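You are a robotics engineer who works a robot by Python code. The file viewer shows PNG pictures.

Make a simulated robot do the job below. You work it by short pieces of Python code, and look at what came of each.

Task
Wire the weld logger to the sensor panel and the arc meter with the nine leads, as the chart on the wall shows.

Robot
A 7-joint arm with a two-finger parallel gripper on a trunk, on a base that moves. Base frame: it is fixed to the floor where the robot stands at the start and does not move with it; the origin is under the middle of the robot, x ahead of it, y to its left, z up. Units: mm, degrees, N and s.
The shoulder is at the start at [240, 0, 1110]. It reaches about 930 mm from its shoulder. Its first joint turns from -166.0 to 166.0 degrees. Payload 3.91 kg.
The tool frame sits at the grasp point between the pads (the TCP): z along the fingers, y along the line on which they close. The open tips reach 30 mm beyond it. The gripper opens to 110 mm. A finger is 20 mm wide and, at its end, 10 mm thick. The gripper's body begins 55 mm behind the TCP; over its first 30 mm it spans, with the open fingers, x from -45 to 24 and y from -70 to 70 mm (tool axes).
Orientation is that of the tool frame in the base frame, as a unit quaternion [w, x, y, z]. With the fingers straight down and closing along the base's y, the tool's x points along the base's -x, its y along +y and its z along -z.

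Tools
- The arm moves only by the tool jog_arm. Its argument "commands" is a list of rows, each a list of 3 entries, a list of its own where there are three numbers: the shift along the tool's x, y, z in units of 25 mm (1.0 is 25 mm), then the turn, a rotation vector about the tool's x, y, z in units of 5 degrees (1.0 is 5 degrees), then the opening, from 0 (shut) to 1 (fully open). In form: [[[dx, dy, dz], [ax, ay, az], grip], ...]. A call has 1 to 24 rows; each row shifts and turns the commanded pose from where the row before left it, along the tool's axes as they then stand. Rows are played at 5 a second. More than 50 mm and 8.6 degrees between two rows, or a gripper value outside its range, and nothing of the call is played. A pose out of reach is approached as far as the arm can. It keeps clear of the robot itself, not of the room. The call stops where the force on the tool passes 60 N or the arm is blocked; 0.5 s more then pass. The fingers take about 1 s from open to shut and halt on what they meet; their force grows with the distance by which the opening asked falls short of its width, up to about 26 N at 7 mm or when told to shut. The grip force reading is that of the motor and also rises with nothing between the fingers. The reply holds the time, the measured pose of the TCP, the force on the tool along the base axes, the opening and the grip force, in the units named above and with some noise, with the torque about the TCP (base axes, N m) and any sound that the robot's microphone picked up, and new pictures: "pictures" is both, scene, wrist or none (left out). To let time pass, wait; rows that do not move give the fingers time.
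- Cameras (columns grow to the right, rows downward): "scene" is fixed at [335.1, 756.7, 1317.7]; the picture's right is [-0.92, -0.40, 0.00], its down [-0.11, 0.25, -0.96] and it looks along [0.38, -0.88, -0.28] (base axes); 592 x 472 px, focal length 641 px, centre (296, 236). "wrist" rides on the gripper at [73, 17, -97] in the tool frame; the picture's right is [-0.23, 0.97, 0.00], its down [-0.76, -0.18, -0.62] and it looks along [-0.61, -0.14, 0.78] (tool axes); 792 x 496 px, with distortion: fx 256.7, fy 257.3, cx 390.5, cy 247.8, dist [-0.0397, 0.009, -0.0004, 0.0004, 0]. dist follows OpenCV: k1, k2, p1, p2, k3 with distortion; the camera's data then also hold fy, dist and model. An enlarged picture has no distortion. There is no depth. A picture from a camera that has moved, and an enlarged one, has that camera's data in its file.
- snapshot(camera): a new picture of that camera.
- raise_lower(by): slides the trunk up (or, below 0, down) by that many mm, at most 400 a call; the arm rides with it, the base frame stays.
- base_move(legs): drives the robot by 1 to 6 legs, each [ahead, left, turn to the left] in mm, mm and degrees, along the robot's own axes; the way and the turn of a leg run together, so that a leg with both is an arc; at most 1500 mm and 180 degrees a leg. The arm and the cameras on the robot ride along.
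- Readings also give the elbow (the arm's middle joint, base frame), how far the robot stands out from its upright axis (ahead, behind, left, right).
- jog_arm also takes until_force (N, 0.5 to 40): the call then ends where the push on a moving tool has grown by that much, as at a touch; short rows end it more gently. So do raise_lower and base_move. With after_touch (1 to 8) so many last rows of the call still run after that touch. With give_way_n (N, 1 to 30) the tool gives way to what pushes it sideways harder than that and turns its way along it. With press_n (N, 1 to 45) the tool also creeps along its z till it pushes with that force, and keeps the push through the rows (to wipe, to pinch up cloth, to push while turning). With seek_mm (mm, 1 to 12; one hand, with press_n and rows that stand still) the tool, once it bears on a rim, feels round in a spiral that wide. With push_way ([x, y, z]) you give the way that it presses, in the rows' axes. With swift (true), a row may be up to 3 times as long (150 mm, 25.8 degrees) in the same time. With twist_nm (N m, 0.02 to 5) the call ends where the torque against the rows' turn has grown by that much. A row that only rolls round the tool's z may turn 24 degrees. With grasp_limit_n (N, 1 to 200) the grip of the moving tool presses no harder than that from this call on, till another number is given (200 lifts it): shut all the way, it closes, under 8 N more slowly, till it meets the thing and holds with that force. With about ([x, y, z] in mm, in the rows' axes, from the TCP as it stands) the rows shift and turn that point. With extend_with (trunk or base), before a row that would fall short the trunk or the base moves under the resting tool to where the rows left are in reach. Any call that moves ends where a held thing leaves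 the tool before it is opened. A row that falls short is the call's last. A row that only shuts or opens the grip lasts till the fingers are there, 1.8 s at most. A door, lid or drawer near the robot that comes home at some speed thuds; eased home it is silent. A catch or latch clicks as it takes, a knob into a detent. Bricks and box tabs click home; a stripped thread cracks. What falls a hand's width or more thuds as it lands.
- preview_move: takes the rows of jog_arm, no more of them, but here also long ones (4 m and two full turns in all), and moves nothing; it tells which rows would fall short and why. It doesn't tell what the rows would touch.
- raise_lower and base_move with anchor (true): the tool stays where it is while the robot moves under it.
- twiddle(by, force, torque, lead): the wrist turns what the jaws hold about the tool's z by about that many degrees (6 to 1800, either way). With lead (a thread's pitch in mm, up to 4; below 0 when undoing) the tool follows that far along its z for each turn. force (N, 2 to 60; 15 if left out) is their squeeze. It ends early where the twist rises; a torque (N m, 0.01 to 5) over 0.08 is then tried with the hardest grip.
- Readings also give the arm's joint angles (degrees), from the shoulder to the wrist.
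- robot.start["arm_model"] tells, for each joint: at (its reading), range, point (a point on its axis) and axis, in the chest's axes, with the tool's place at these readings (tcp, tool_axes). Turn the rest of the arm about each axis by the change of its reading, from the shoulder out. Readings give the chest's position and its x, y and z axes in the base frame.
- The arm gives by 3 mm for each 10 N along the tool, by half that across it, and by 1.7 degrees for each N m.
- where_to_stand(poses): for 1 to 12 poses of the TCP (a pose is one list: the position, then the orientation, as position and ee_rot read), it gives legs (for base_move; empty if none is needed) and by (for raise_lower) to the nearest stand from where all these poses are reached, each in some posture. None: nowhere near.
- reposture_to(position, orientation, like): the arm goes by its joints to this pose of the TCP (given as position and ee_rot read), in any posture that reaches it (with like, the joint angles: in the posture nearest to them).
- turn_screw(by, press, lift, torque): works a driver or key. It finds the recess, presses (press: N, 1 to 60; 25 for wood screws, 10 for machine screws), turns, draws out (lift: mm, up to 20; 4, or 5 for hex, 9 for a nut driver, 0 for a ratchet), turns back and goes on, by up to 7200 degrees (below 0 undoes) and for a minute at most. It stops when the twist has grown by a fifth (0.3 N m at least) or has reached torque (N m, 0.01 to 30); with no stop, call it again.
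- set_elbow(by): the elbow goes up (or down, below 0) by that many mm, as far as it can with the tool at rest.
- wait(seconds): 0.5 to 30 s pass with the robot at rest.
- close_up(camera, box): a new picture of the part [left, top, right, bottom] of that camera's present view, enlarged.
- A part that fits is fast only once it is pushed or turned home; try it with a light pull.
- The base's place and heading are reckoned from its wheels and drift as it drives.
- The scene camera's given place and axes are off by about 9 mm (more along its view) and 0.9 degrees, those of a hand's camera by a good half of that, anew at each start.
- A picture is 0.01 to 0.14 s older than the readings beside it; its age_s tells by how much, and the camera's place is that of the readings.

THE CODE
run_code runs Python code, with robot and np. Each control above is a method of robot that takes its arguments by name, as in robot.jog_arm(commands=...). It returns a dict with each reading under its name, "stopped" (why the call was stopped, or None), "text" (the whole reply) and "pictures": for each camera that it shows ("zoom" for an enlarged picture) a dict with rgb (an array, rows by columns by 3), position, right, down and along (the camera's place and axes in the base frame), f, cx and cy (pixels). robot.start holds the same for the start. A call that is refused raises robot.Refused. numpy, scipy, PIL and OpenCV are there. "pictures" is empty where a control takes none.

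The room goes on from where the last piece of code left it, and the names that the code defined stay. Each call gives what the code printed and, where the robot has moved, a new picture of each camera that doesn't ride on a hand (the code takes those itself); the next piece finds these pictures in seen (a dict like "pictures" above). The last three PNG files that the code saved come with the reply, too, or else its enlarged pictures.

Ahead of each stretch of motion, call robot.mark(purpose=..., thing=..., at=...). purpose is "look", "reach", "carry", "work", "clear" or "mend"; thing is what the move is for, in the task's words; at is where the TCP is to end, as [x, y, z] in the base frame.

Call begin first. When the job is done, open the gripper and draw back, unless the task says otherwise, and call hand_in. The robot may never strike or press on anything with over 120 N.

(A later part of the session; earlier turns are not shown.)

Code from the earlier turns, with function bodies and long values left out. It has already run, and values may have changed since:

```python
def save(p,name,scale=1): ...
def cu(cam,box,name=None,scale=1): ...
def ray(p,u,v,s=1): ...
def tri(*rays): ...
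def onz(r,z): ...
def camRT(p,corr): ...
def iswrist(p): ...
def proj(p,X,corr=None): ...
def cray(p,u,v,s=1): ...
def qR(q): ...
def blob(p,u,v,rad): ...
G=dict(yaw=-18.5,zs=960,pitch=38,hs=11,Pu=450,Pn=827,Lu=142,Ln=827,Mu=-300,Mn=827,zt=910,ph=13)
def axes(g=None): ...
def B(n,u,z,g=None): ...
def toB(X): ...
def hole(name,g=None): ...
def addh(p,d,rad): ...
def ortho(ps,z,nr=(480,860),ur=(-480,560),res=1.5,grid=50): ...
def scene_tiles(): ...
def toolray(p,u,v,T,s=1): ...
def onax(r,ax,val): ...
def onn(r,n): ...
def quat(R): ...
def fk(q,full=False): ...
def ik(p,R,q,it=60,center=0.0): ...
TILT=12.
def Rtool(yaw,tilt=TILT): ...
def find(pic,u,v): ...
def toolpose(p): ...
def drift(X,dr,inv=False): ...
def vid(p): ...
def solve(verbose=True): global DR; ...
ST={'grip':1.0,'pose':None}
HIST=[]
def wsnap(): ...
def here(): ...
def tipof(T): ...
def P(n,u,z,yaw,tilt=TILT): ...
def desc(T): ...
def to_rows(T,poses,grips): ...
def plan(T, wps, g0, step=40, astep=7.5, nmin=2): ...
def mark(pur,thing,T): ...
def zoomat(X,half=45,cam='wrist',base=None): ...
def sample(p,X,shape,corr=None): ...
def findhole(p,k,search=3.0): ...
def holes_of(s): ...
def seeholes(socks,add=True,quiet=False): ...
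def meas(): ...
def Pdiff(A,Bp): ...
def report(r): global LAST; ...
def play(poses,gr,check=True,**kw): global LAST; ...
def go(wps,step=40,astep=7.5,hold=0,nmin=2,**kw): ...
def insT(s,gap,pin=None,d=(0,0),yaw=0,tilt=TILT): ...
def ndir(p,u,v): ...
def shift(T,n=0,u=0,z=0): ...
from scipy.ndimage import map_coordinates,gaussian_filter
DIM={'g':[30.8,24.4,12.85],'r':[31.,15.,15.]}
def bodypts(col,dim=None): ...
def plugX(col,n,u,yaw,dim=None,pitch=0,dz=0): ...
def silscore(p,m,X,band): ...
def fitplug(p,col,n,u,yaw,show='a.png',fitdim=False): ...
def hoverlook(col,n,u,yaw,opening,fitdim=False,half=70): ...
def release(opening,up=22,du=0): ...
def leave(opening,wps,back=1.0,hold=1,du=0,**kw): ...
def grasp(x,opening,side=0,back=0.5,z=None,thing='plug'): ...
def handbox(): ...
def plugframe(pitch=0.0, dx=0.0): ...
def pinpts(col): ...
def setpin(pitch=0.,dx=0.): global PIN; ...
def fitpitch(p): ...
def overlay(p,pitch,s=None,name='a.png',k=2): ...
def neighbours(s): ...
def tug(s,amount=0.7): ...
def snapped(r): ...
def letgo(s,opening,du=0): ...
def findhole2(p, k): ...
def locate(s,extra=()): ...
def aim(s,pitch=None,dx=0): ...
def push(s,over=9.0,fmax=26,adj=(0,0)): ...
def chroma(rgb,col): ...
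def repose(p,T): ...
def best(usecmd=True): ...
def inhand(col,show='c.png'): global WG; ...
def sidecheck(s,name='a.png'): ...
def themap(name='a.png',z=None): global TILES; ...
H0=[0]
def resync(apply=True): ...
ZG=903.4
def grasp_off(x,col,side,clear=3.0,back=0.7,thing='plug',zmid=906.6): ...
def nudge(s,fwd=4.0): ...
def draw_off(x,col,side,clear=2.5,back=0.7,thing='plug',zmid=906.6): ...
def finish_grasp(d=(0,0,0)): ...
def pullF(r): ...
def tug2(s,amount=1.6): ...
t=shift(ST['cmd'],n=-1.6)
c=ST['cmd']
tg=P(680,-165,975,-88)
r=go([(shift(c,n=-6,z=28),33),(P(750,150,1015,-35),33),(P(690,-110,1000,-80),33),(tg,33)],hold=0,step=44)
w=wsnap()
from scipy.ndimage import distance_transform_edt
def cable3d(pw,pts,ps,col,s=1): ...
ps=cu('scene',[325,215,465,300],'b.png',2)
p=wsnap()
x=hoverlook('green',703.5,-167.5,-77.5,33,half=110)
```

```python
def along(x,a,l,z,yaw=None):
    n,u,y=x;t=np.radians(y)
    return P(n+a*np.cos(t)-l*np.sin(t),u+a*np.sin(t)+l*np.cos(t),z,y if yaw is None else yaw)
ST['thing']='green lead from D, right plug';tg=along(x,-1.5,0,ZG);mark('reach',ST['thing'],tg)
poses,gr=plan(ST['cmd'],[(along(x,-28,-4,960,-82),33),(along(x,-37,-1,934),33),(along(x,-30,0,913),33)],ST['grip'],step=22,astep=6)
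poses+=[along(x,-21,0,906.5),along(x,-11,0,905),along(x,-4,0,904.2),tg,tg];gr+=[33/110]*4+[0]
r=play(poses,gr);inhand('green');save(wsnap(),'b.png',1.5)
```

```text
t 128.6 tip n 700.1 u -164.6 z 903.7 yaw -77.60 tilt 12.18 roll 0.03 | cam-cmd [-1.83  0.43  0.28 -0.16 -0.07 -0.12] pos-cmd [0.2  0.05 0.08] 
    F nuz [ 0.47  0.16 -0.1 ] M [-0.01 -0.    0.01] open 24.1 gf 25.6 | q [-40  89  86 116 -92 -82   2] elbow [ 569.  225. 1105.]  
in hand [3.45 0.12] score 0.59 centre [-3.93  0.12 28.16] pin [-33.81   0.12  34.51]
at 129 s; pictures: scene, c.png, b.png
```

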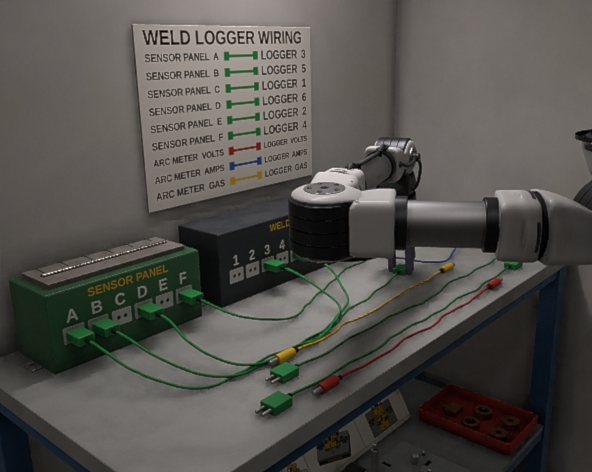

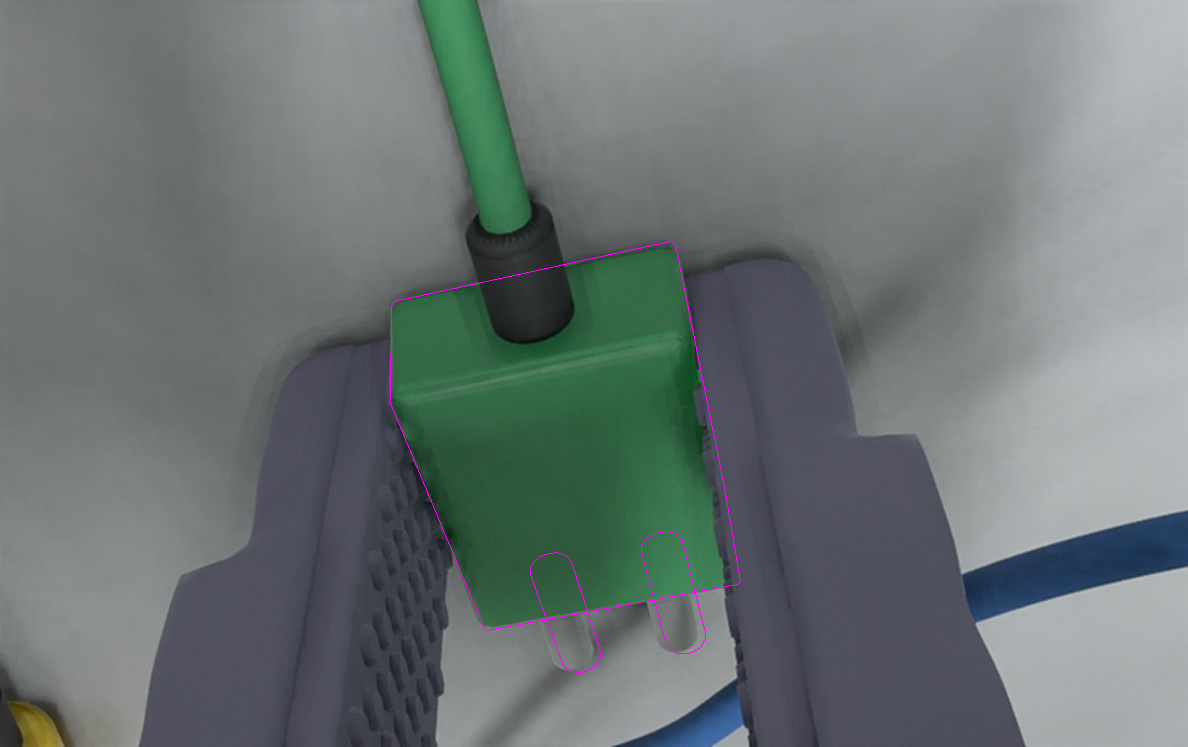

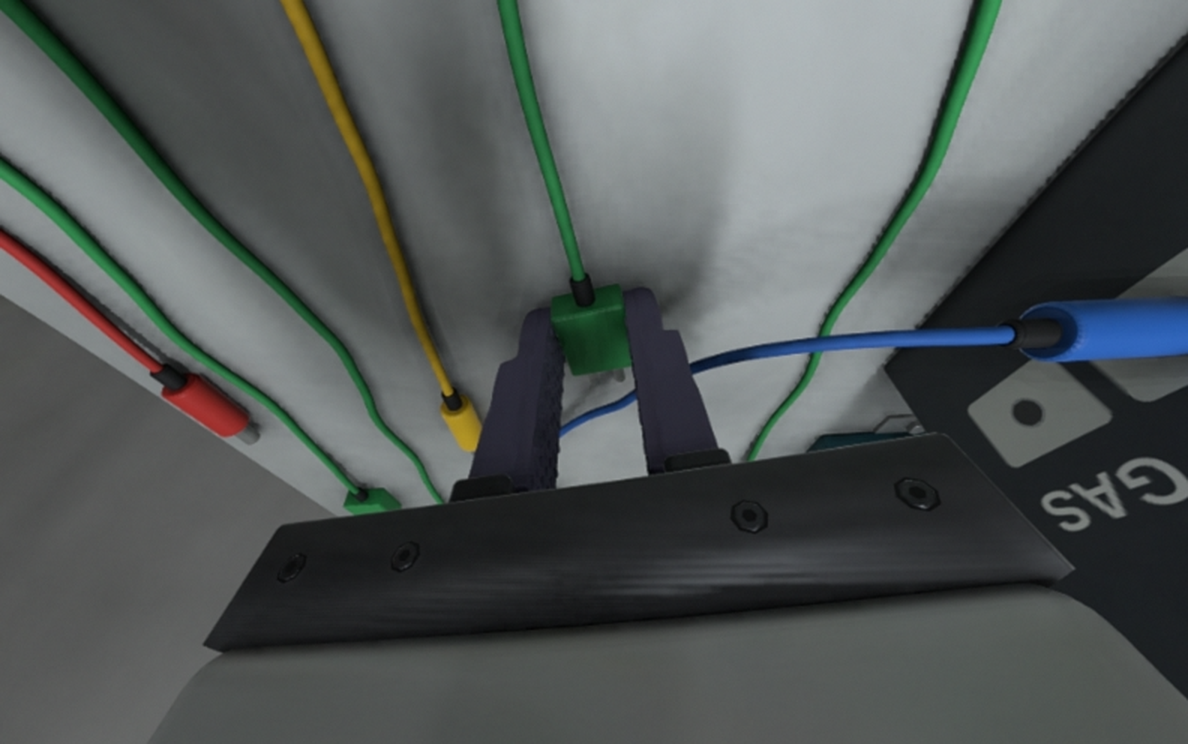

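```python
tg=insT('6',8);mark('carry',ST['thing']+' to logger 6',tg)
r=go([(along(x,-22,0,909),0),(along(x,-46,4,922,-72),0),(P(722,-92,958,-48),0),(P(758,-64,968,-20),0),(P(783,-55,957,-3),0),(tg,0)],hold=1,step=35)
e=aim('6');sidecheck('6')
```

```text
t 131.7 tip n 792.0 u -57.9 z 948.4 yaw -0.12 tilt 12.10 roll 0.32 | cam-cmd [-2.5  -3.53  0.96  0.32 -0.1  -0.12] pos-cmd [-2.2  -2.37  0.27] 
    F nuz [-0.6   0.22 -0.7 ] M [ 0.04 -0.02  0.02] open 24.1 gf 26.1 | q [-46  99  86 107 -88 -86 -62] elbow [ 546.  244. 1167.]  
pitch [(-1.0, 0.1), (6.75, 0.089), (4.5, 0.035)] -> -1.0 | holes ['1l', '1r', '2l', '2r', '4l', '4r', '6r', 'LG'] rms 0.03 loc-cam [ 1.23  1.42 -0.93 -0.03  0.    0.08] loc-cmd [-1.27 -2.11  0.03  0.29 -0.1  -0.04] 
 gap,du,dz [9.31 2.15 0.47]
px/mm 12.25888038980124
at 132 s; pictures: scene, a.png
```

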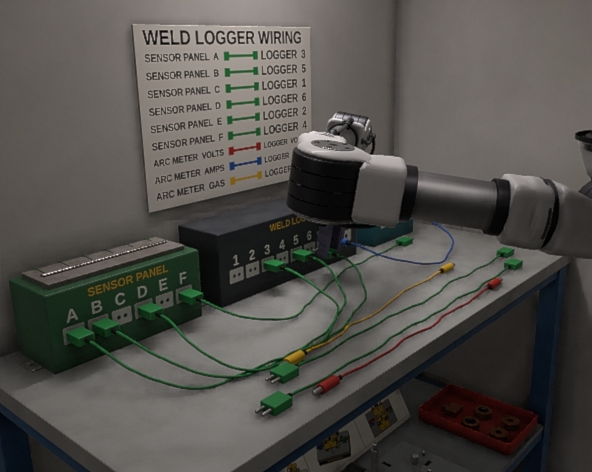

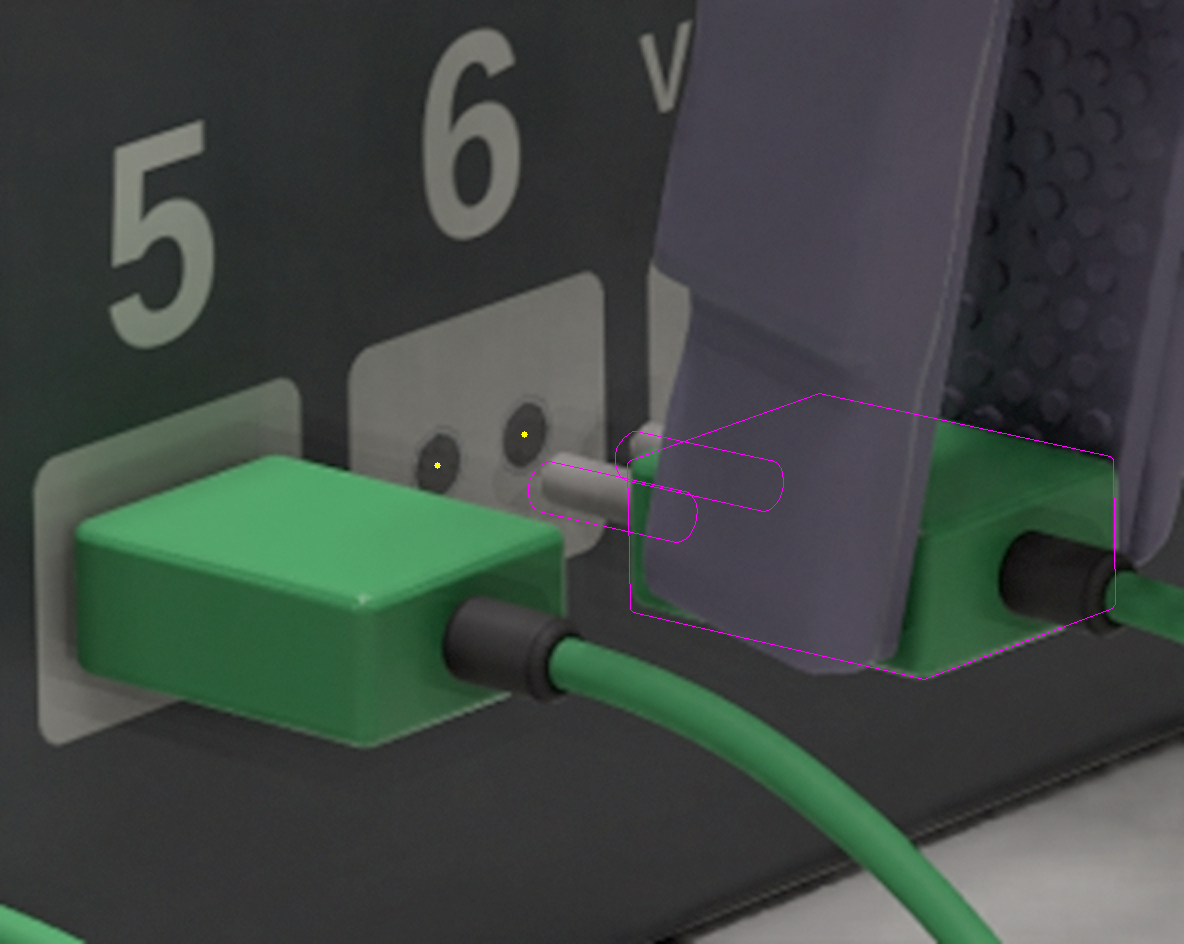

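```python
e=aim('6',pitch=0.6)
def nudge(s,fwd=4.0,pitch=None):
    e=ST['err'];c=ST['cmd'];lead=-Pdiff(ST['loc'],c)[:3]
    t=shift(c,n=fwd,u=e[1]-.5*lead[1],z=e[2]-.5*lead[2]);mark('carry',ST['thing']+' to '+s,t)
    play([t,t],[0,0]);return aim(s,pitch)
e=nudge('6',3.5,0.6);sidecheck('6','b.png')
```

```text
pitch [(-1.0, 0.101), (6.5, 0.091), (4.5, 0.035)] -> 0.6 | holes ['1l', '1r', '2l', '2r', '4l', '4r', '6r', 'LG'] rms 0.03 loc-cam [ 1.23  1.42 -0.93 -0.03  0.    0.07] loc-cmd [-1.27 -2.11  0.03  0.29 -0.1  -0.05] 
 gap,du,dz [ 9.25  2.15 -0.42]
t 132.3 tip n 796.7 u -54.0 z 947.8 yaw -0.15 tilt 12.05 roll 0.16 | cam-cmd [-1.32 -0.69  0.82  0.15 -0.05 -0.15] pos-cmd [-1.   -0.76  0.38] 
    F nuz [ 0.03  0.22 -1.1 ] M [-0.01  0.02 -0.04] open 24.1 gf 25.9 | q [-45  98  86 107 -88 -86 -62] elbow [ 545.  246. 1168.]  
pitch [(-0.5, 0.28), (9.0, 0.142), (4.25, 0.06)] -> 0.6 | holes ['1l', '1r', '2l', '2r', '4l', '4r', '6l', '6r', 'LG'] rms 0.03 loc-cam [ 0.61 -0.48 -0.4   0.08 -0.01  0.09] loc-cmd [-0.71 -1.17  0.42  0.24 -0.05 -0.06] 
 gap,du,dz [ 5.19  0.12 -0.38]
px/mm 12.25888038980124
at 132 s; pictures: scene, a.png, b.png
```

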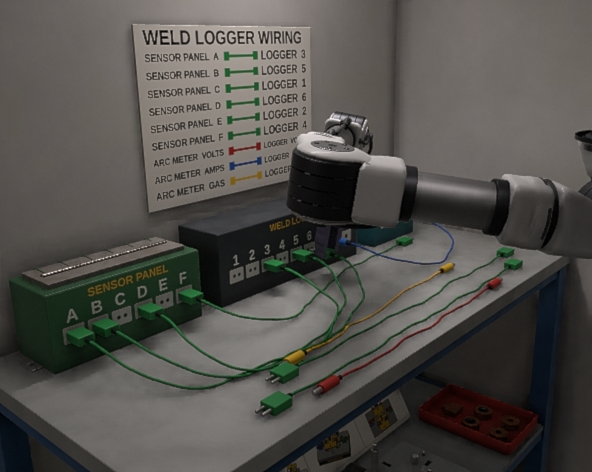

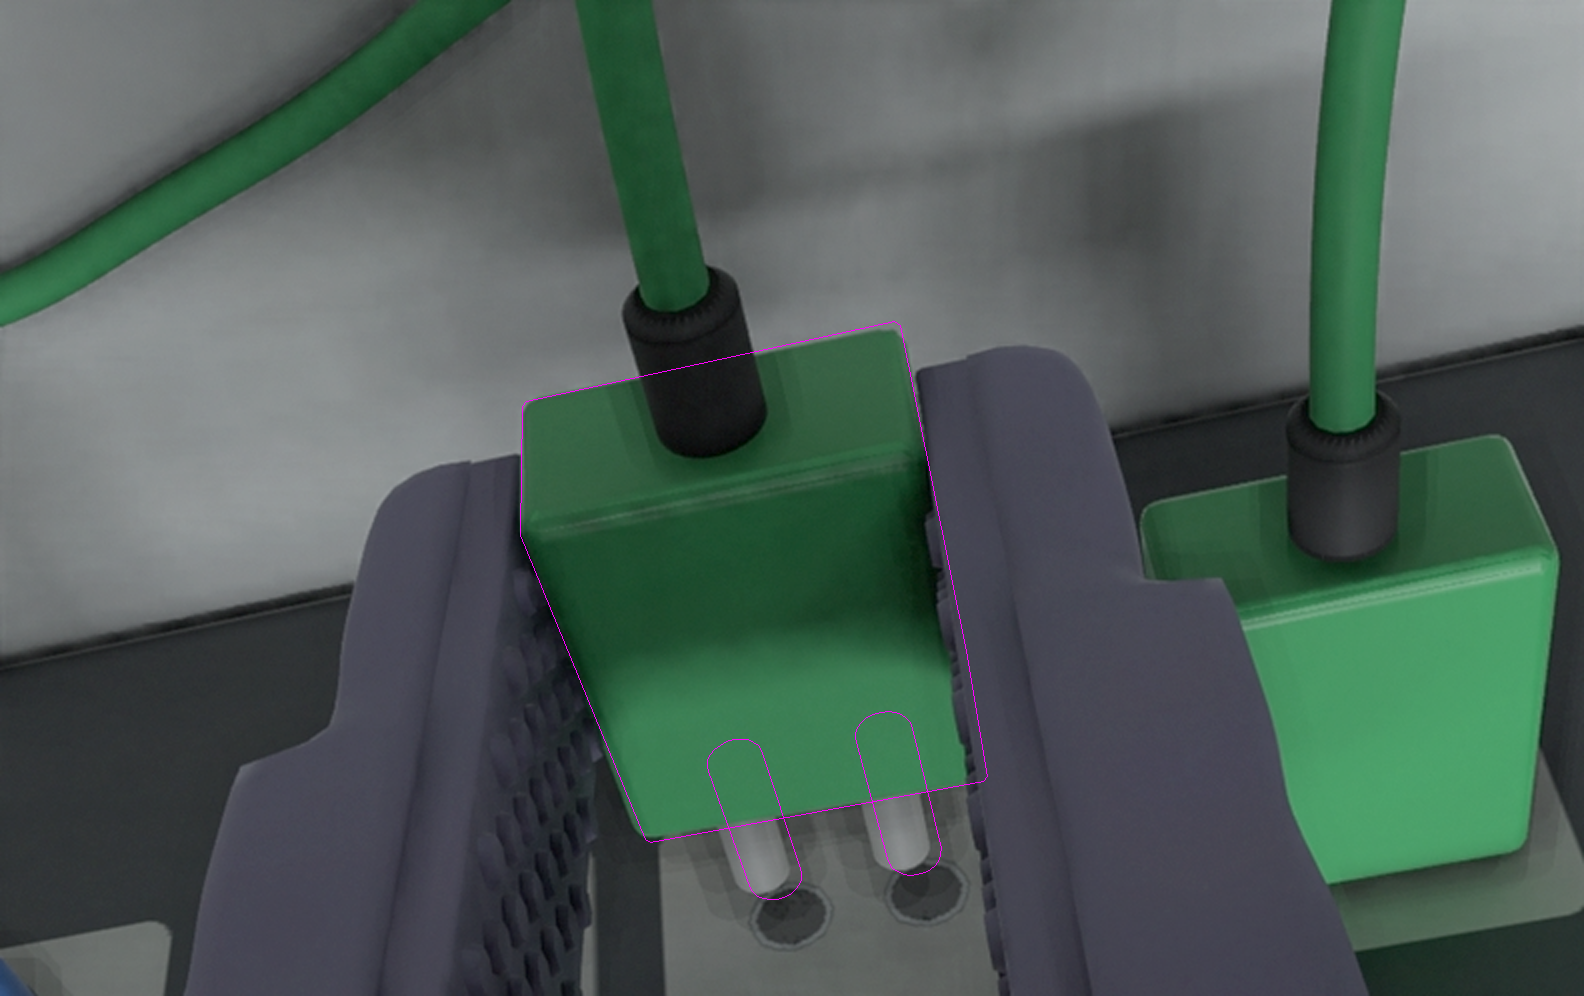

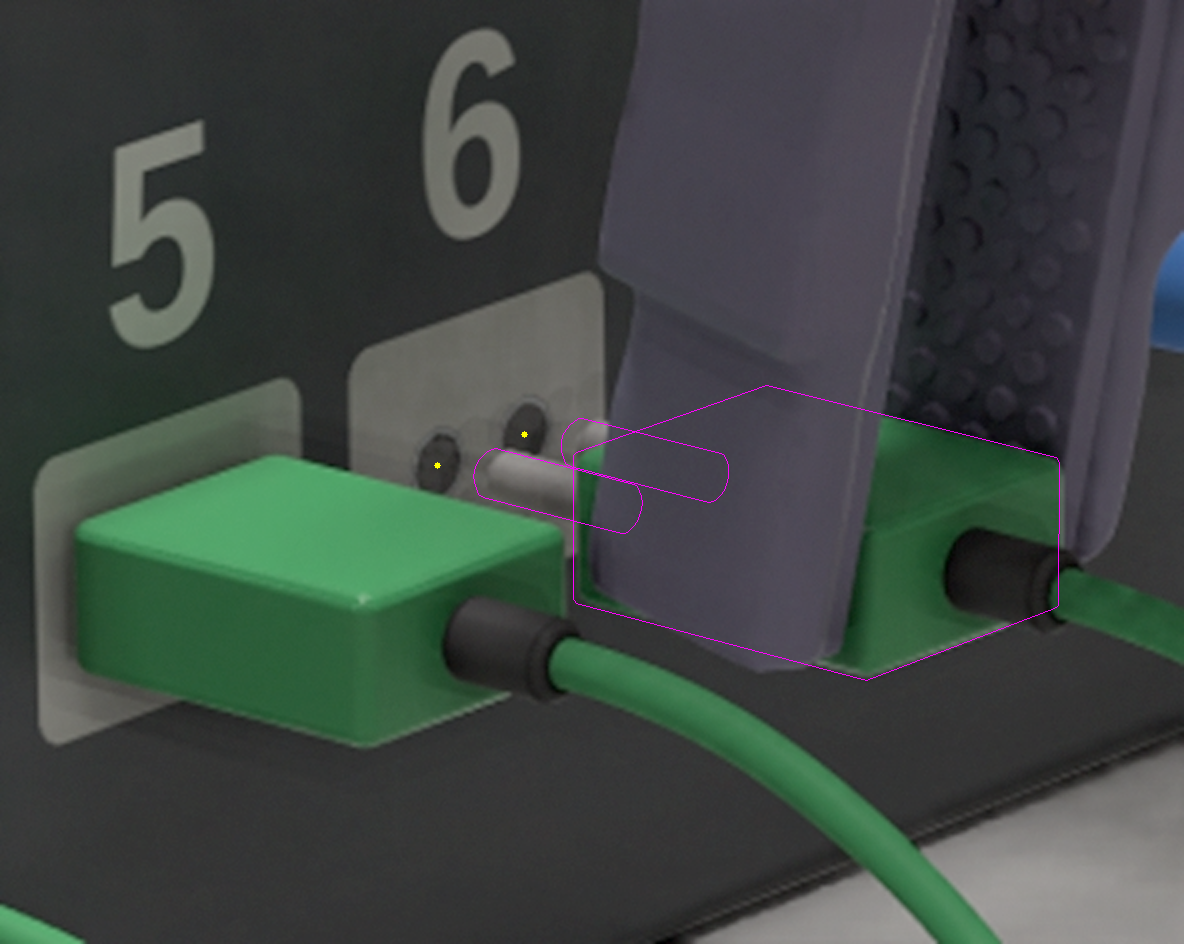

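```python
r=push('6',over=8,fmax=32,adj=(0.4,0.1))
if snapped(r): r=tug2('6')
save(handbox(),'a.png',1.5);themap('b.png')
```

```text
t 134.0 tip n 816.9 u -53.7 z 947.8 yaw -0.15 tilt 11.07 roll 0.00 | cam-cmd [-8.83 -0.39  0.88  0.    0.93 -0.15] pos-cmd [-8.76 -0.91  0.04] 
    F nuz [-19.79   2.55  -3.2 ] M [-0.02  0.45  0.1 ] open 23.8 gf 25.9 | q [-43  99  87 101 -90 -86 -58] elbow [ 554.  232. 1163.]  ['heard: snap']
pin depth 14.5
t 134.9 tip n 817.5 u -53.8 z 948.4 yaw -0.29 tilt 12.39 roll -0.04 | cam-cmd [ 2.48 -0.49  1.44 -0.04 -0.39 -0.29] pos-cmd [ 2.25  0.18 -1.13] 
    F nuz [ 6.98 -2.02 -2.3 ] M [-0.02 -0.1  -0.11] open 24.0 gf 26.2 | q [-44  99  86 103 -88 -85 -59] elbow [ 553.  238. 1160.]  ['mean force: [5.46, -4.02, -2.12]']
moved back -0.5
PULL 6.4
at 135 s; pictures: scene, a.png, b.png
```

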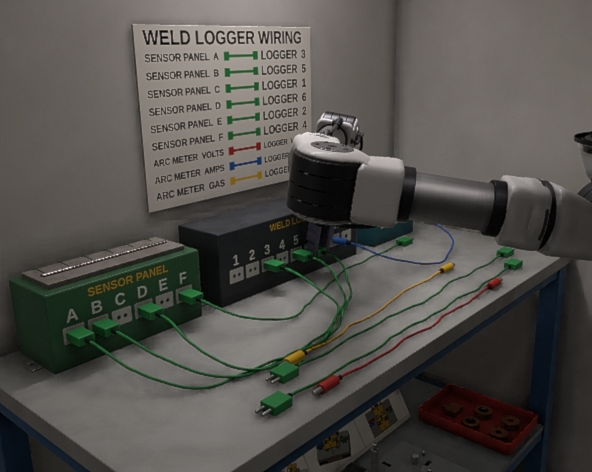

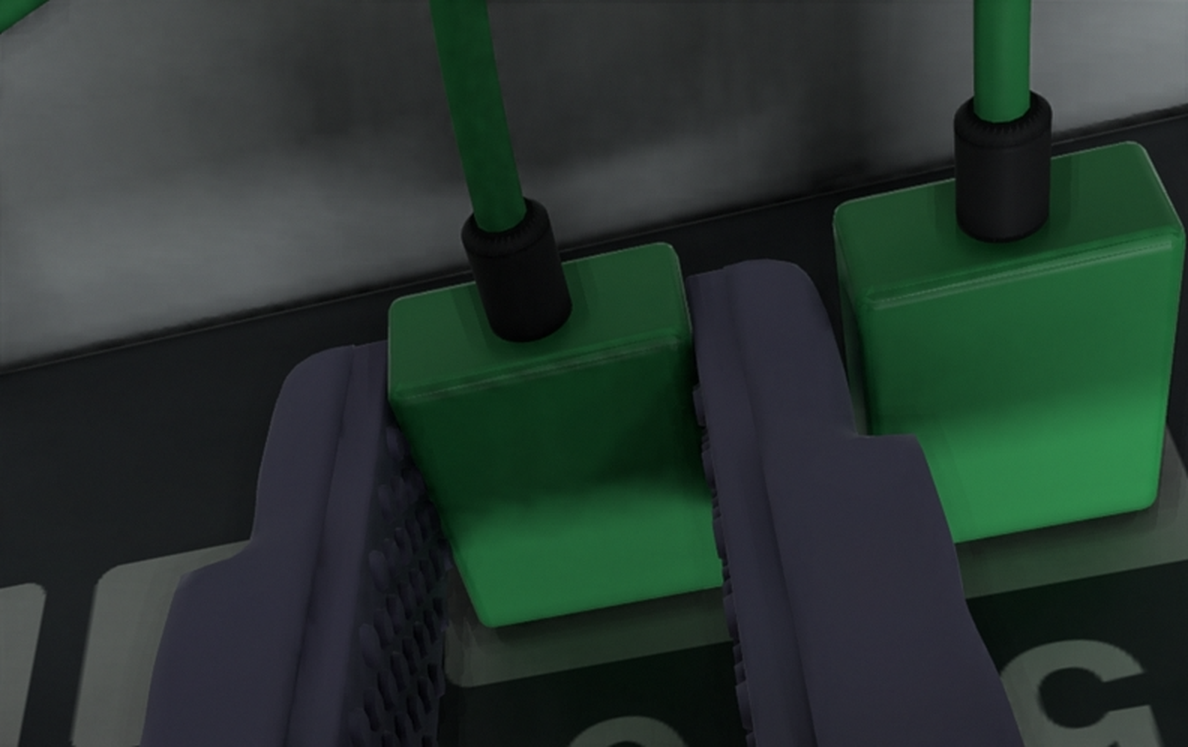

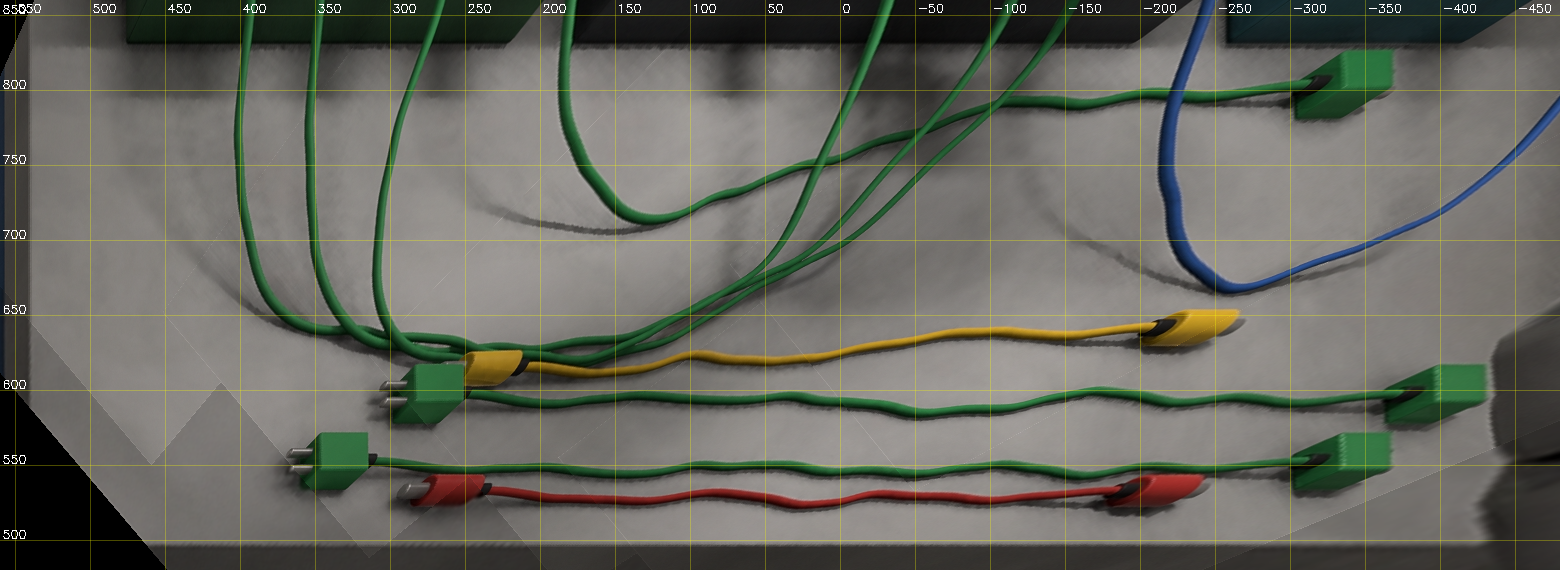

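```python
xs=fitplug(zoomat(B(637,-224,906),half=16,cam='scene'),'yellow',637,-224,-90,show='b.png')
letgo('6',30,du=-0.5)
c=ST['cmd'];ST['thing']='yellow lead, right plug';n,u,yaw=xs
mark('reach',ST['thing'],P(n,u,ZG,yaw))
r=go([(shift(c,n=-6,z=28),30),(P(755,-110,985,-35),27),(P(665,-195,968,-78),23),(P(n,u+3,942,yaw),22)],hold=1)
x=hoverlook('yellow',n,u,yaw,22,half=80)
```

```text
plug yellow [ 638.67 -227.1   -90.15] score 0.61
t 136.0 tip n 815.5 u -54.9 z 949.4 yaw -0.24 tilt 12.10 roll -0.01 | cam-cmd [-0.46 -1.04  2.42 -0.01 -0.1  -0.24] pos-cmd [-0.34  0.86  0.82] 
    F nuz [ 0.03  0.54 -0.1 ] M [ 0.01  0.03 -0.02] open 29.9 gf 0.0 | q [-44  99  86 103 -89 -86 -59] elbow [ 553.  238. 1160.]  
t 139.6 tip n 637.4 u -223.8 z 943.3 yaw -90.04 tilt 11.96 roll 0.12 | cam-cmd [-1.31  0.27  1.29  0.04 -0.12  0.12] pos-cmd [-1.73 -0.17  2.66] 
    F nuz [-0.32 -0.63 -0.1 ] M [-0.01 -0.   -0.04] open 22.2 gf 0.0 | q [-33  92  81 121 -96 -85   2] elbow [ 594.  182. 1127.]  
plug yellow [ 637.53 -226.42  -89.62] score 0.73
at 140 s; pictures: scene, b.png, a.png
```

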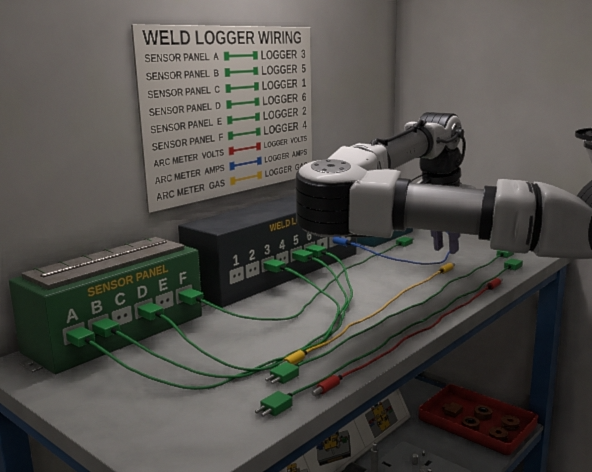

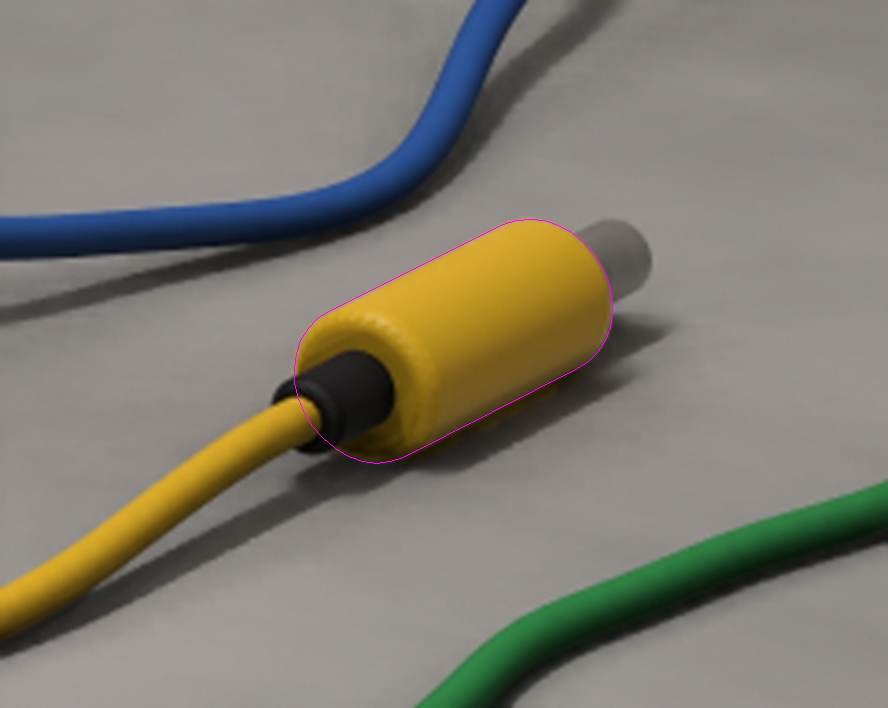

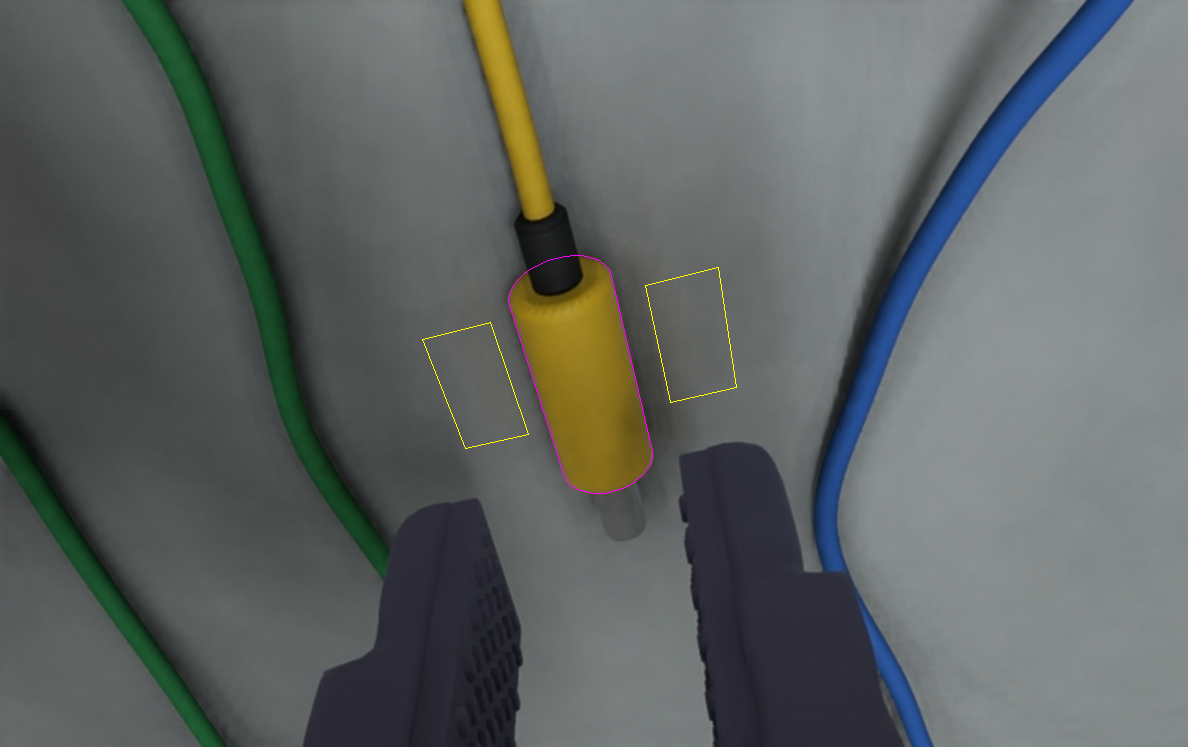

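```python
r=grasp(x,22,thing='yellow lead, right plug');inhand('yellow')
save(zoomat(B(610,230,906),half=32,cam='scene'),'b.png',2)
```

```text
t 141.6 tip n 637.8 u -226.2 z 905.7 yaw -89.59 tilt 12.05 roll 0.19 | cam-cmd [ 0.24 -0.26  2.32 -0.05 -0.19  0.02] pos-cmd [ 0.36 -0.47  1.06] 
    F nuz [-0.07 -0.44  0.6 ] M [-0.02  0.    0.01] open 12.0 gf 25.4 | q [-33  89  86 121 -92 -82   1] elbow [ 592.  183. 1104.]  
in hand [0.83 0.06] score 0.45 centre [-1.27  0.07 28.02] pin [-29.97   0.07  34.13]
at 142 s; pictures: scene, c.png, b.png
```

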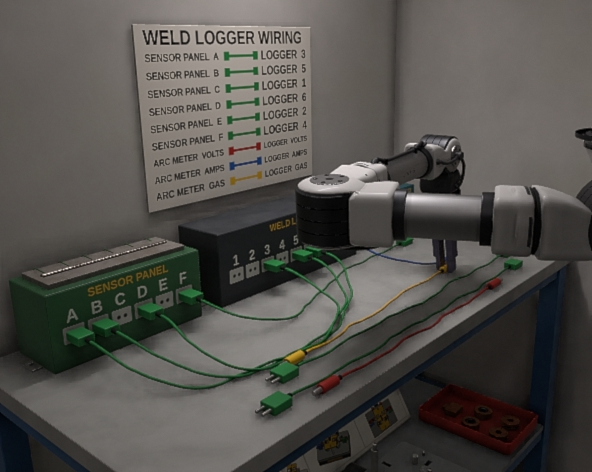

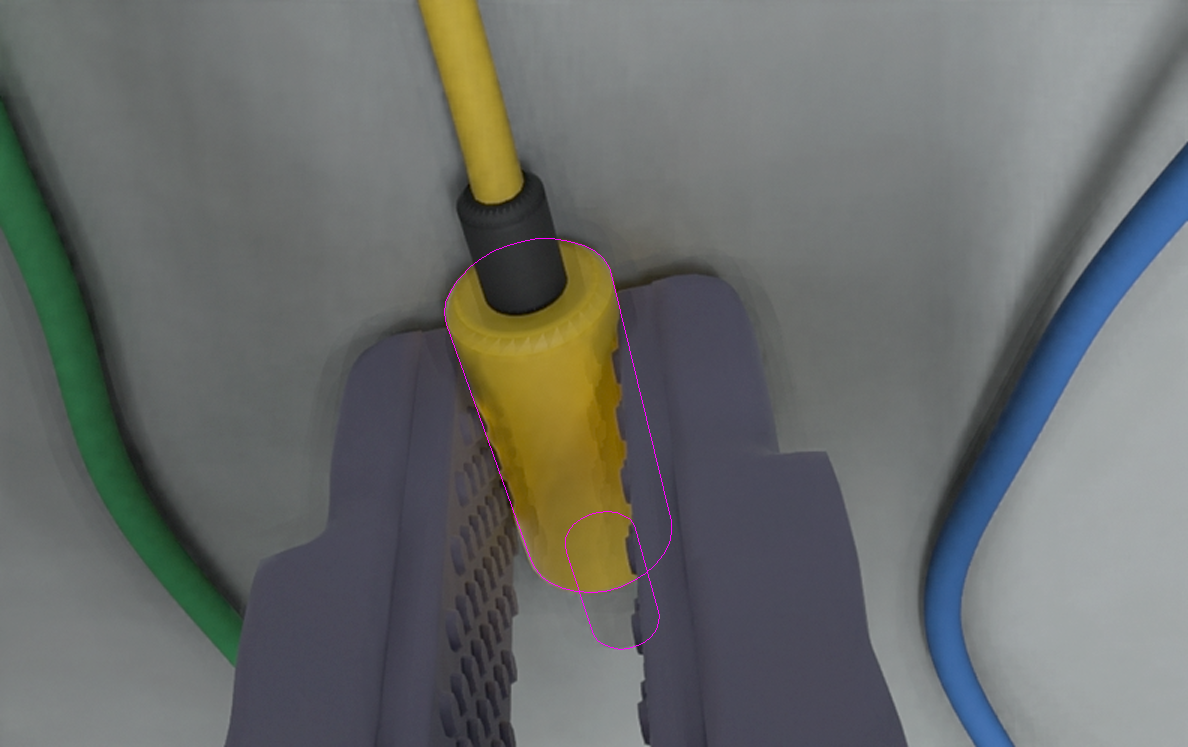

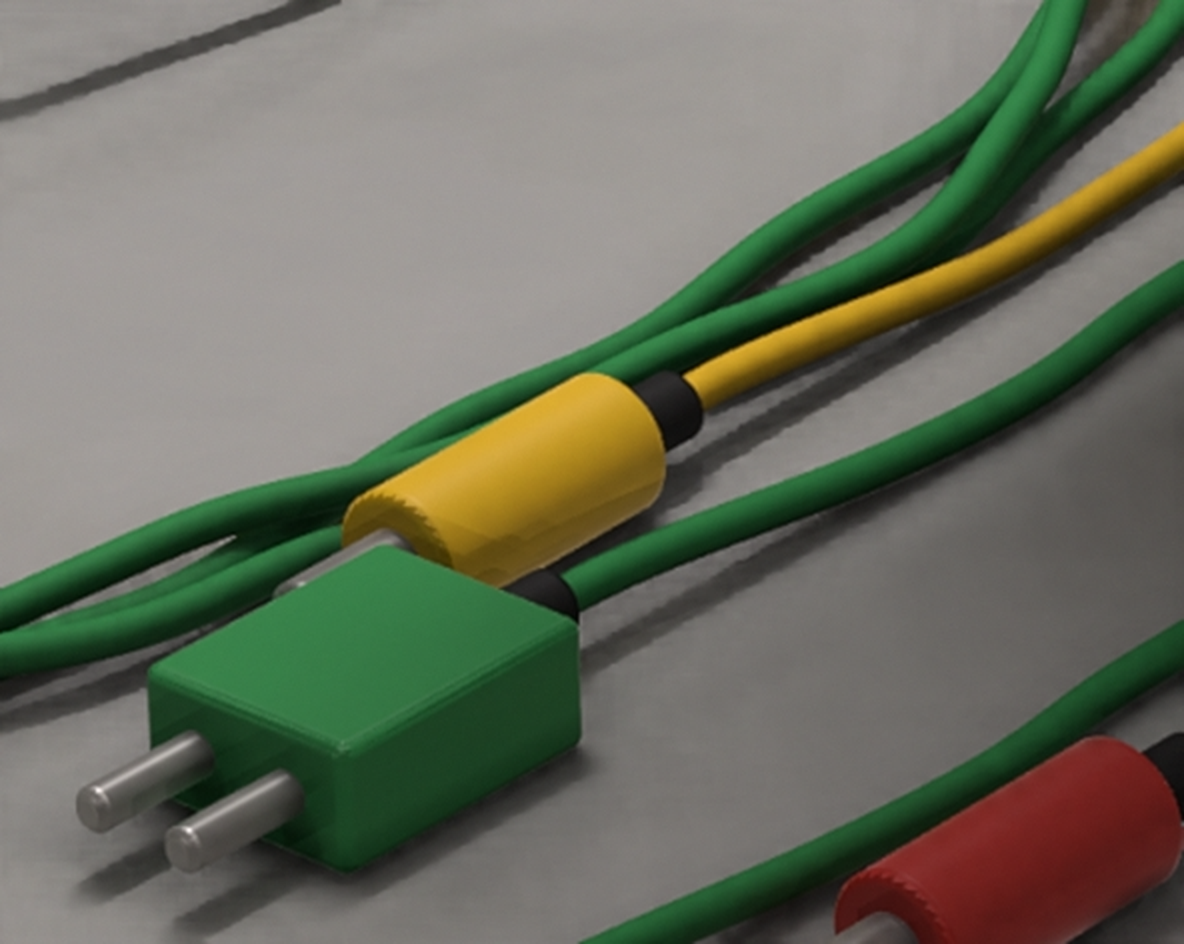

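```python
tg=insT('MG',8);mark('carry',ST['thing']+' to arc meter GAS',tg)
r=go([(P(636,-245,924,-89),0),(P(628,-325,940,-82),0),(P(640,-388,956,-62),0),(P(702,-372,974,-32),0),(P(760,-322,968,-9),0),(P(785,-309,958,-2),0),(tg,0)],hold=1,step=38)
themap('b.png');e=aim('MG');sidecheck('MG','c.png')
```

```text
t 145.3 tip n 797.5 u -308.7 z 950.3 yaw -0.38 tilt 11.98 roll -0.19 | cam-cmd [-0.74 -0.22  2.48 -0.19  0.02 -0.38] pos-cmd [ 1.36 -0.65  3.33] 
    F nuz [-0.5   0.89 -0.1 ] M [ 0.03 -0.01 -0.02] open 12.0 gf 26.1 | q [ -8 100  90  84 -88 -88 -76] elbow [ 627.   32. 1168.]  
pitch [(0.0, 0.175), (5.25, 0.044), (4.0, 0.039)] -> 0.0 | holes ['LG'] rms 0.01 loc-cam [ 1.17 -0.8   0.65 -0.   -0.03 -0.04] loc-cmd [ 0.43 -1.02  3.13 -0.19 -0.   -0.42] 
 gap,du,dz [ 7.57  1.23 -3.13]
px/mm 10.740529621252982
at 145 s; pictures: scene, b.png, a.png, c.png
```

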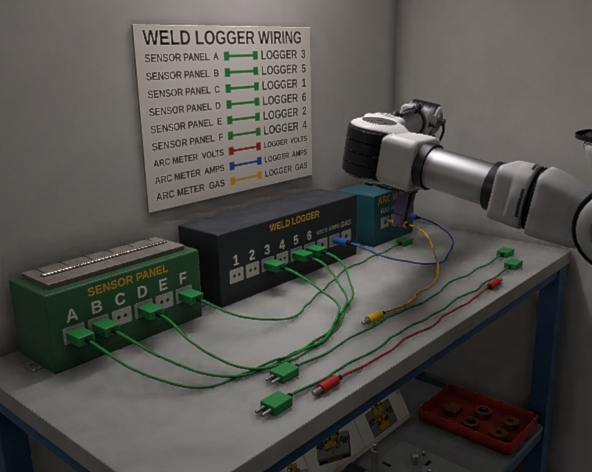

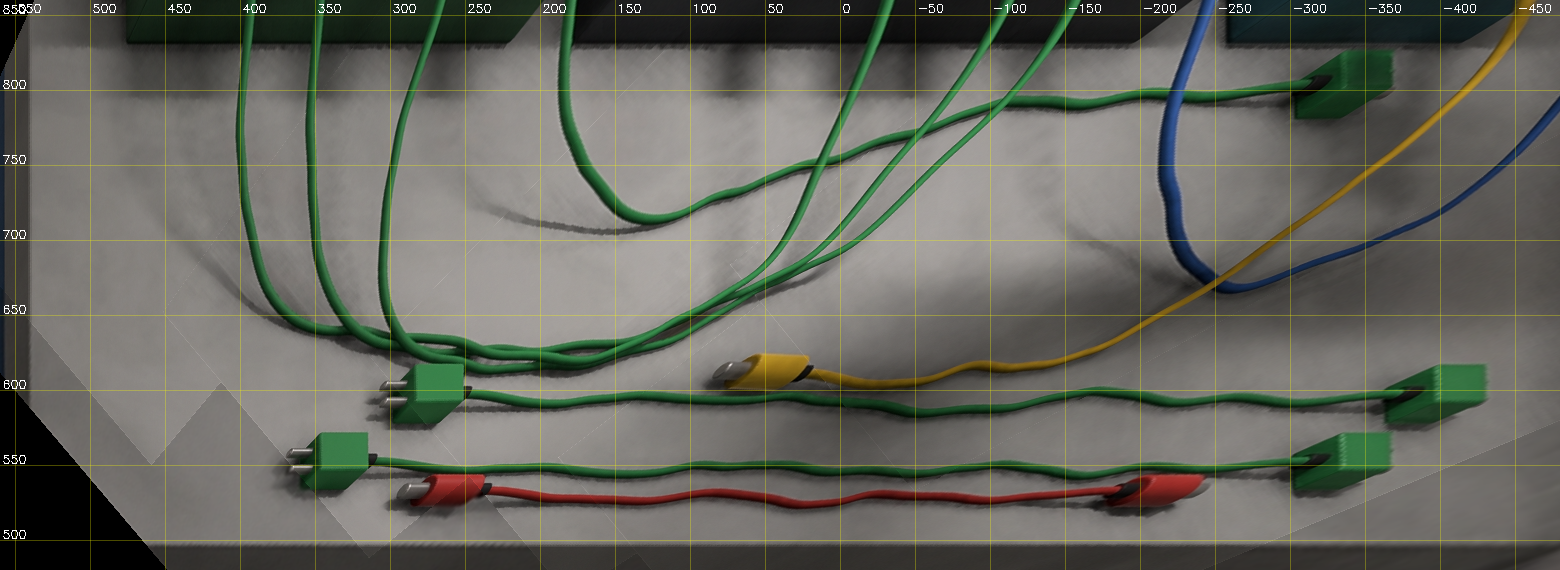

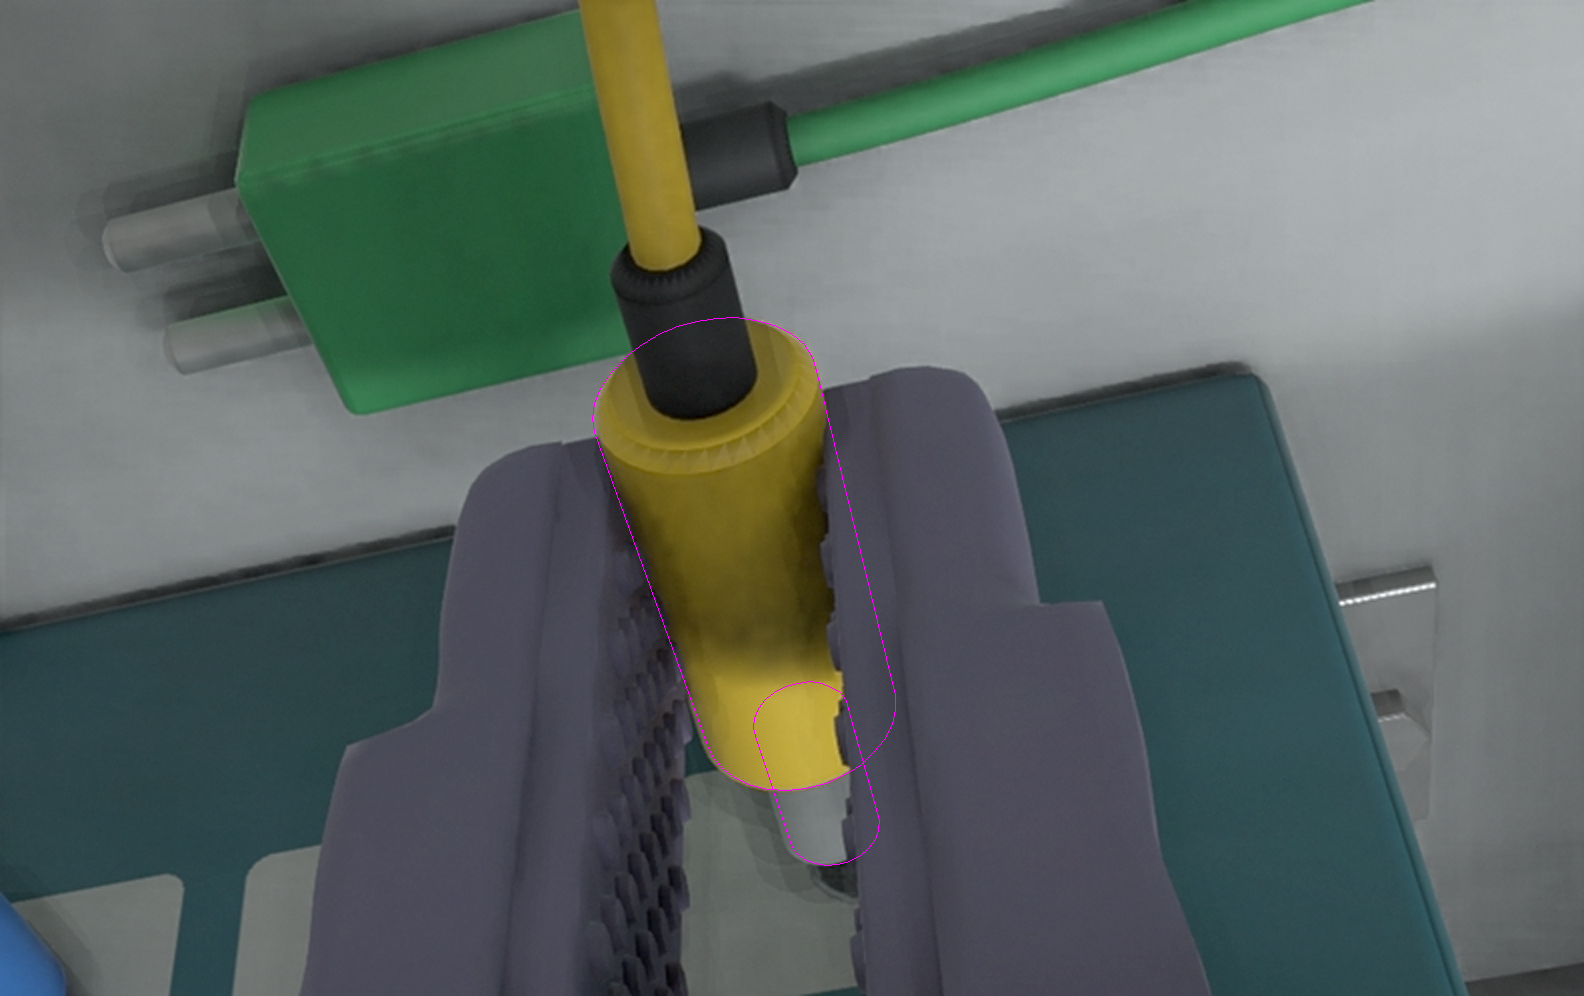

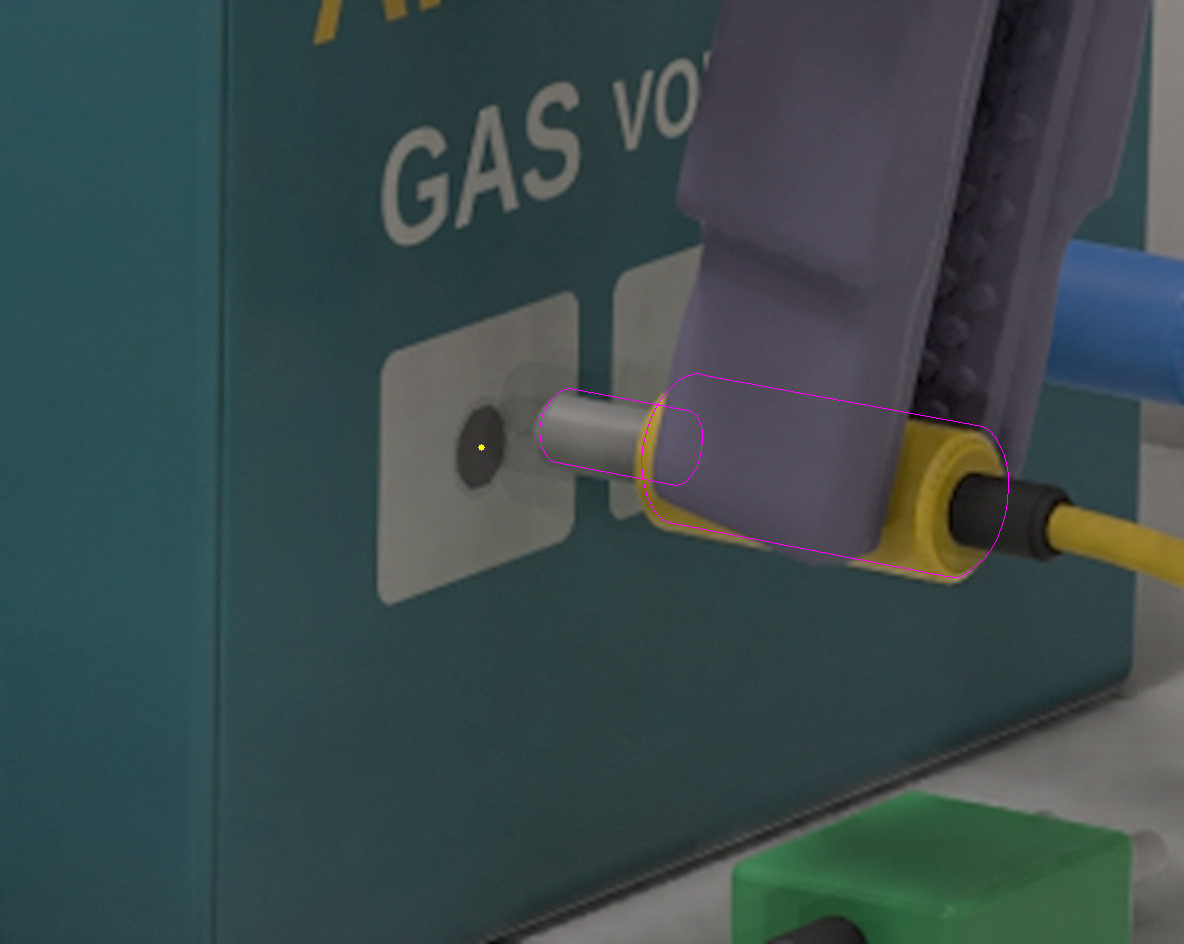

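```python
H0[0]=len(HIST)-4;resync()
ST['err']=e+np.array([0,0,0.4])
e=nudge('MG',3.5,0.0);sidecheck('MG','c.png')
```

```text
offset [-0.37 -0.17  2.01] [-0.08 -0.1  -0.08] n 4 rms 0.6149800217963624
t 145.9 tip n 800.9 u -308.9 z 948.4 yaw -0.38 tilt 12.00 roll -0.17 | cam-cmd [-0.35 -1.02  0.63 -0.09  0.1  -0.3 ] pos-cmd [ 0.9  -2.59 -0.35] 
    F nuz [0.19 0.69 0.4 ] M [ 0.01  0.01 -0.01] open 12.0 gf 26.3 | q [ -8  99  90  83 -88 -88 -75] elbow [ 628.   29. 1164.]  
pitch [(0.25, 0.266), (7.5, 0.093), (5.75, 0.089)] -> 0.0 | holes ['LG'] rms 0.00 loc-cam [ 0.75 -0.8   0.06 -0.01 -0.01 -0.03] loc-cmd [ 0.39 -1.82  0.69 -0.1   0.08 -0.33] 
 gap,du,dz [ 4.59  1.45 -0.68]
px/mm 10.740529621252982
at 146 s; pictures: scene, a.png, c.png
```

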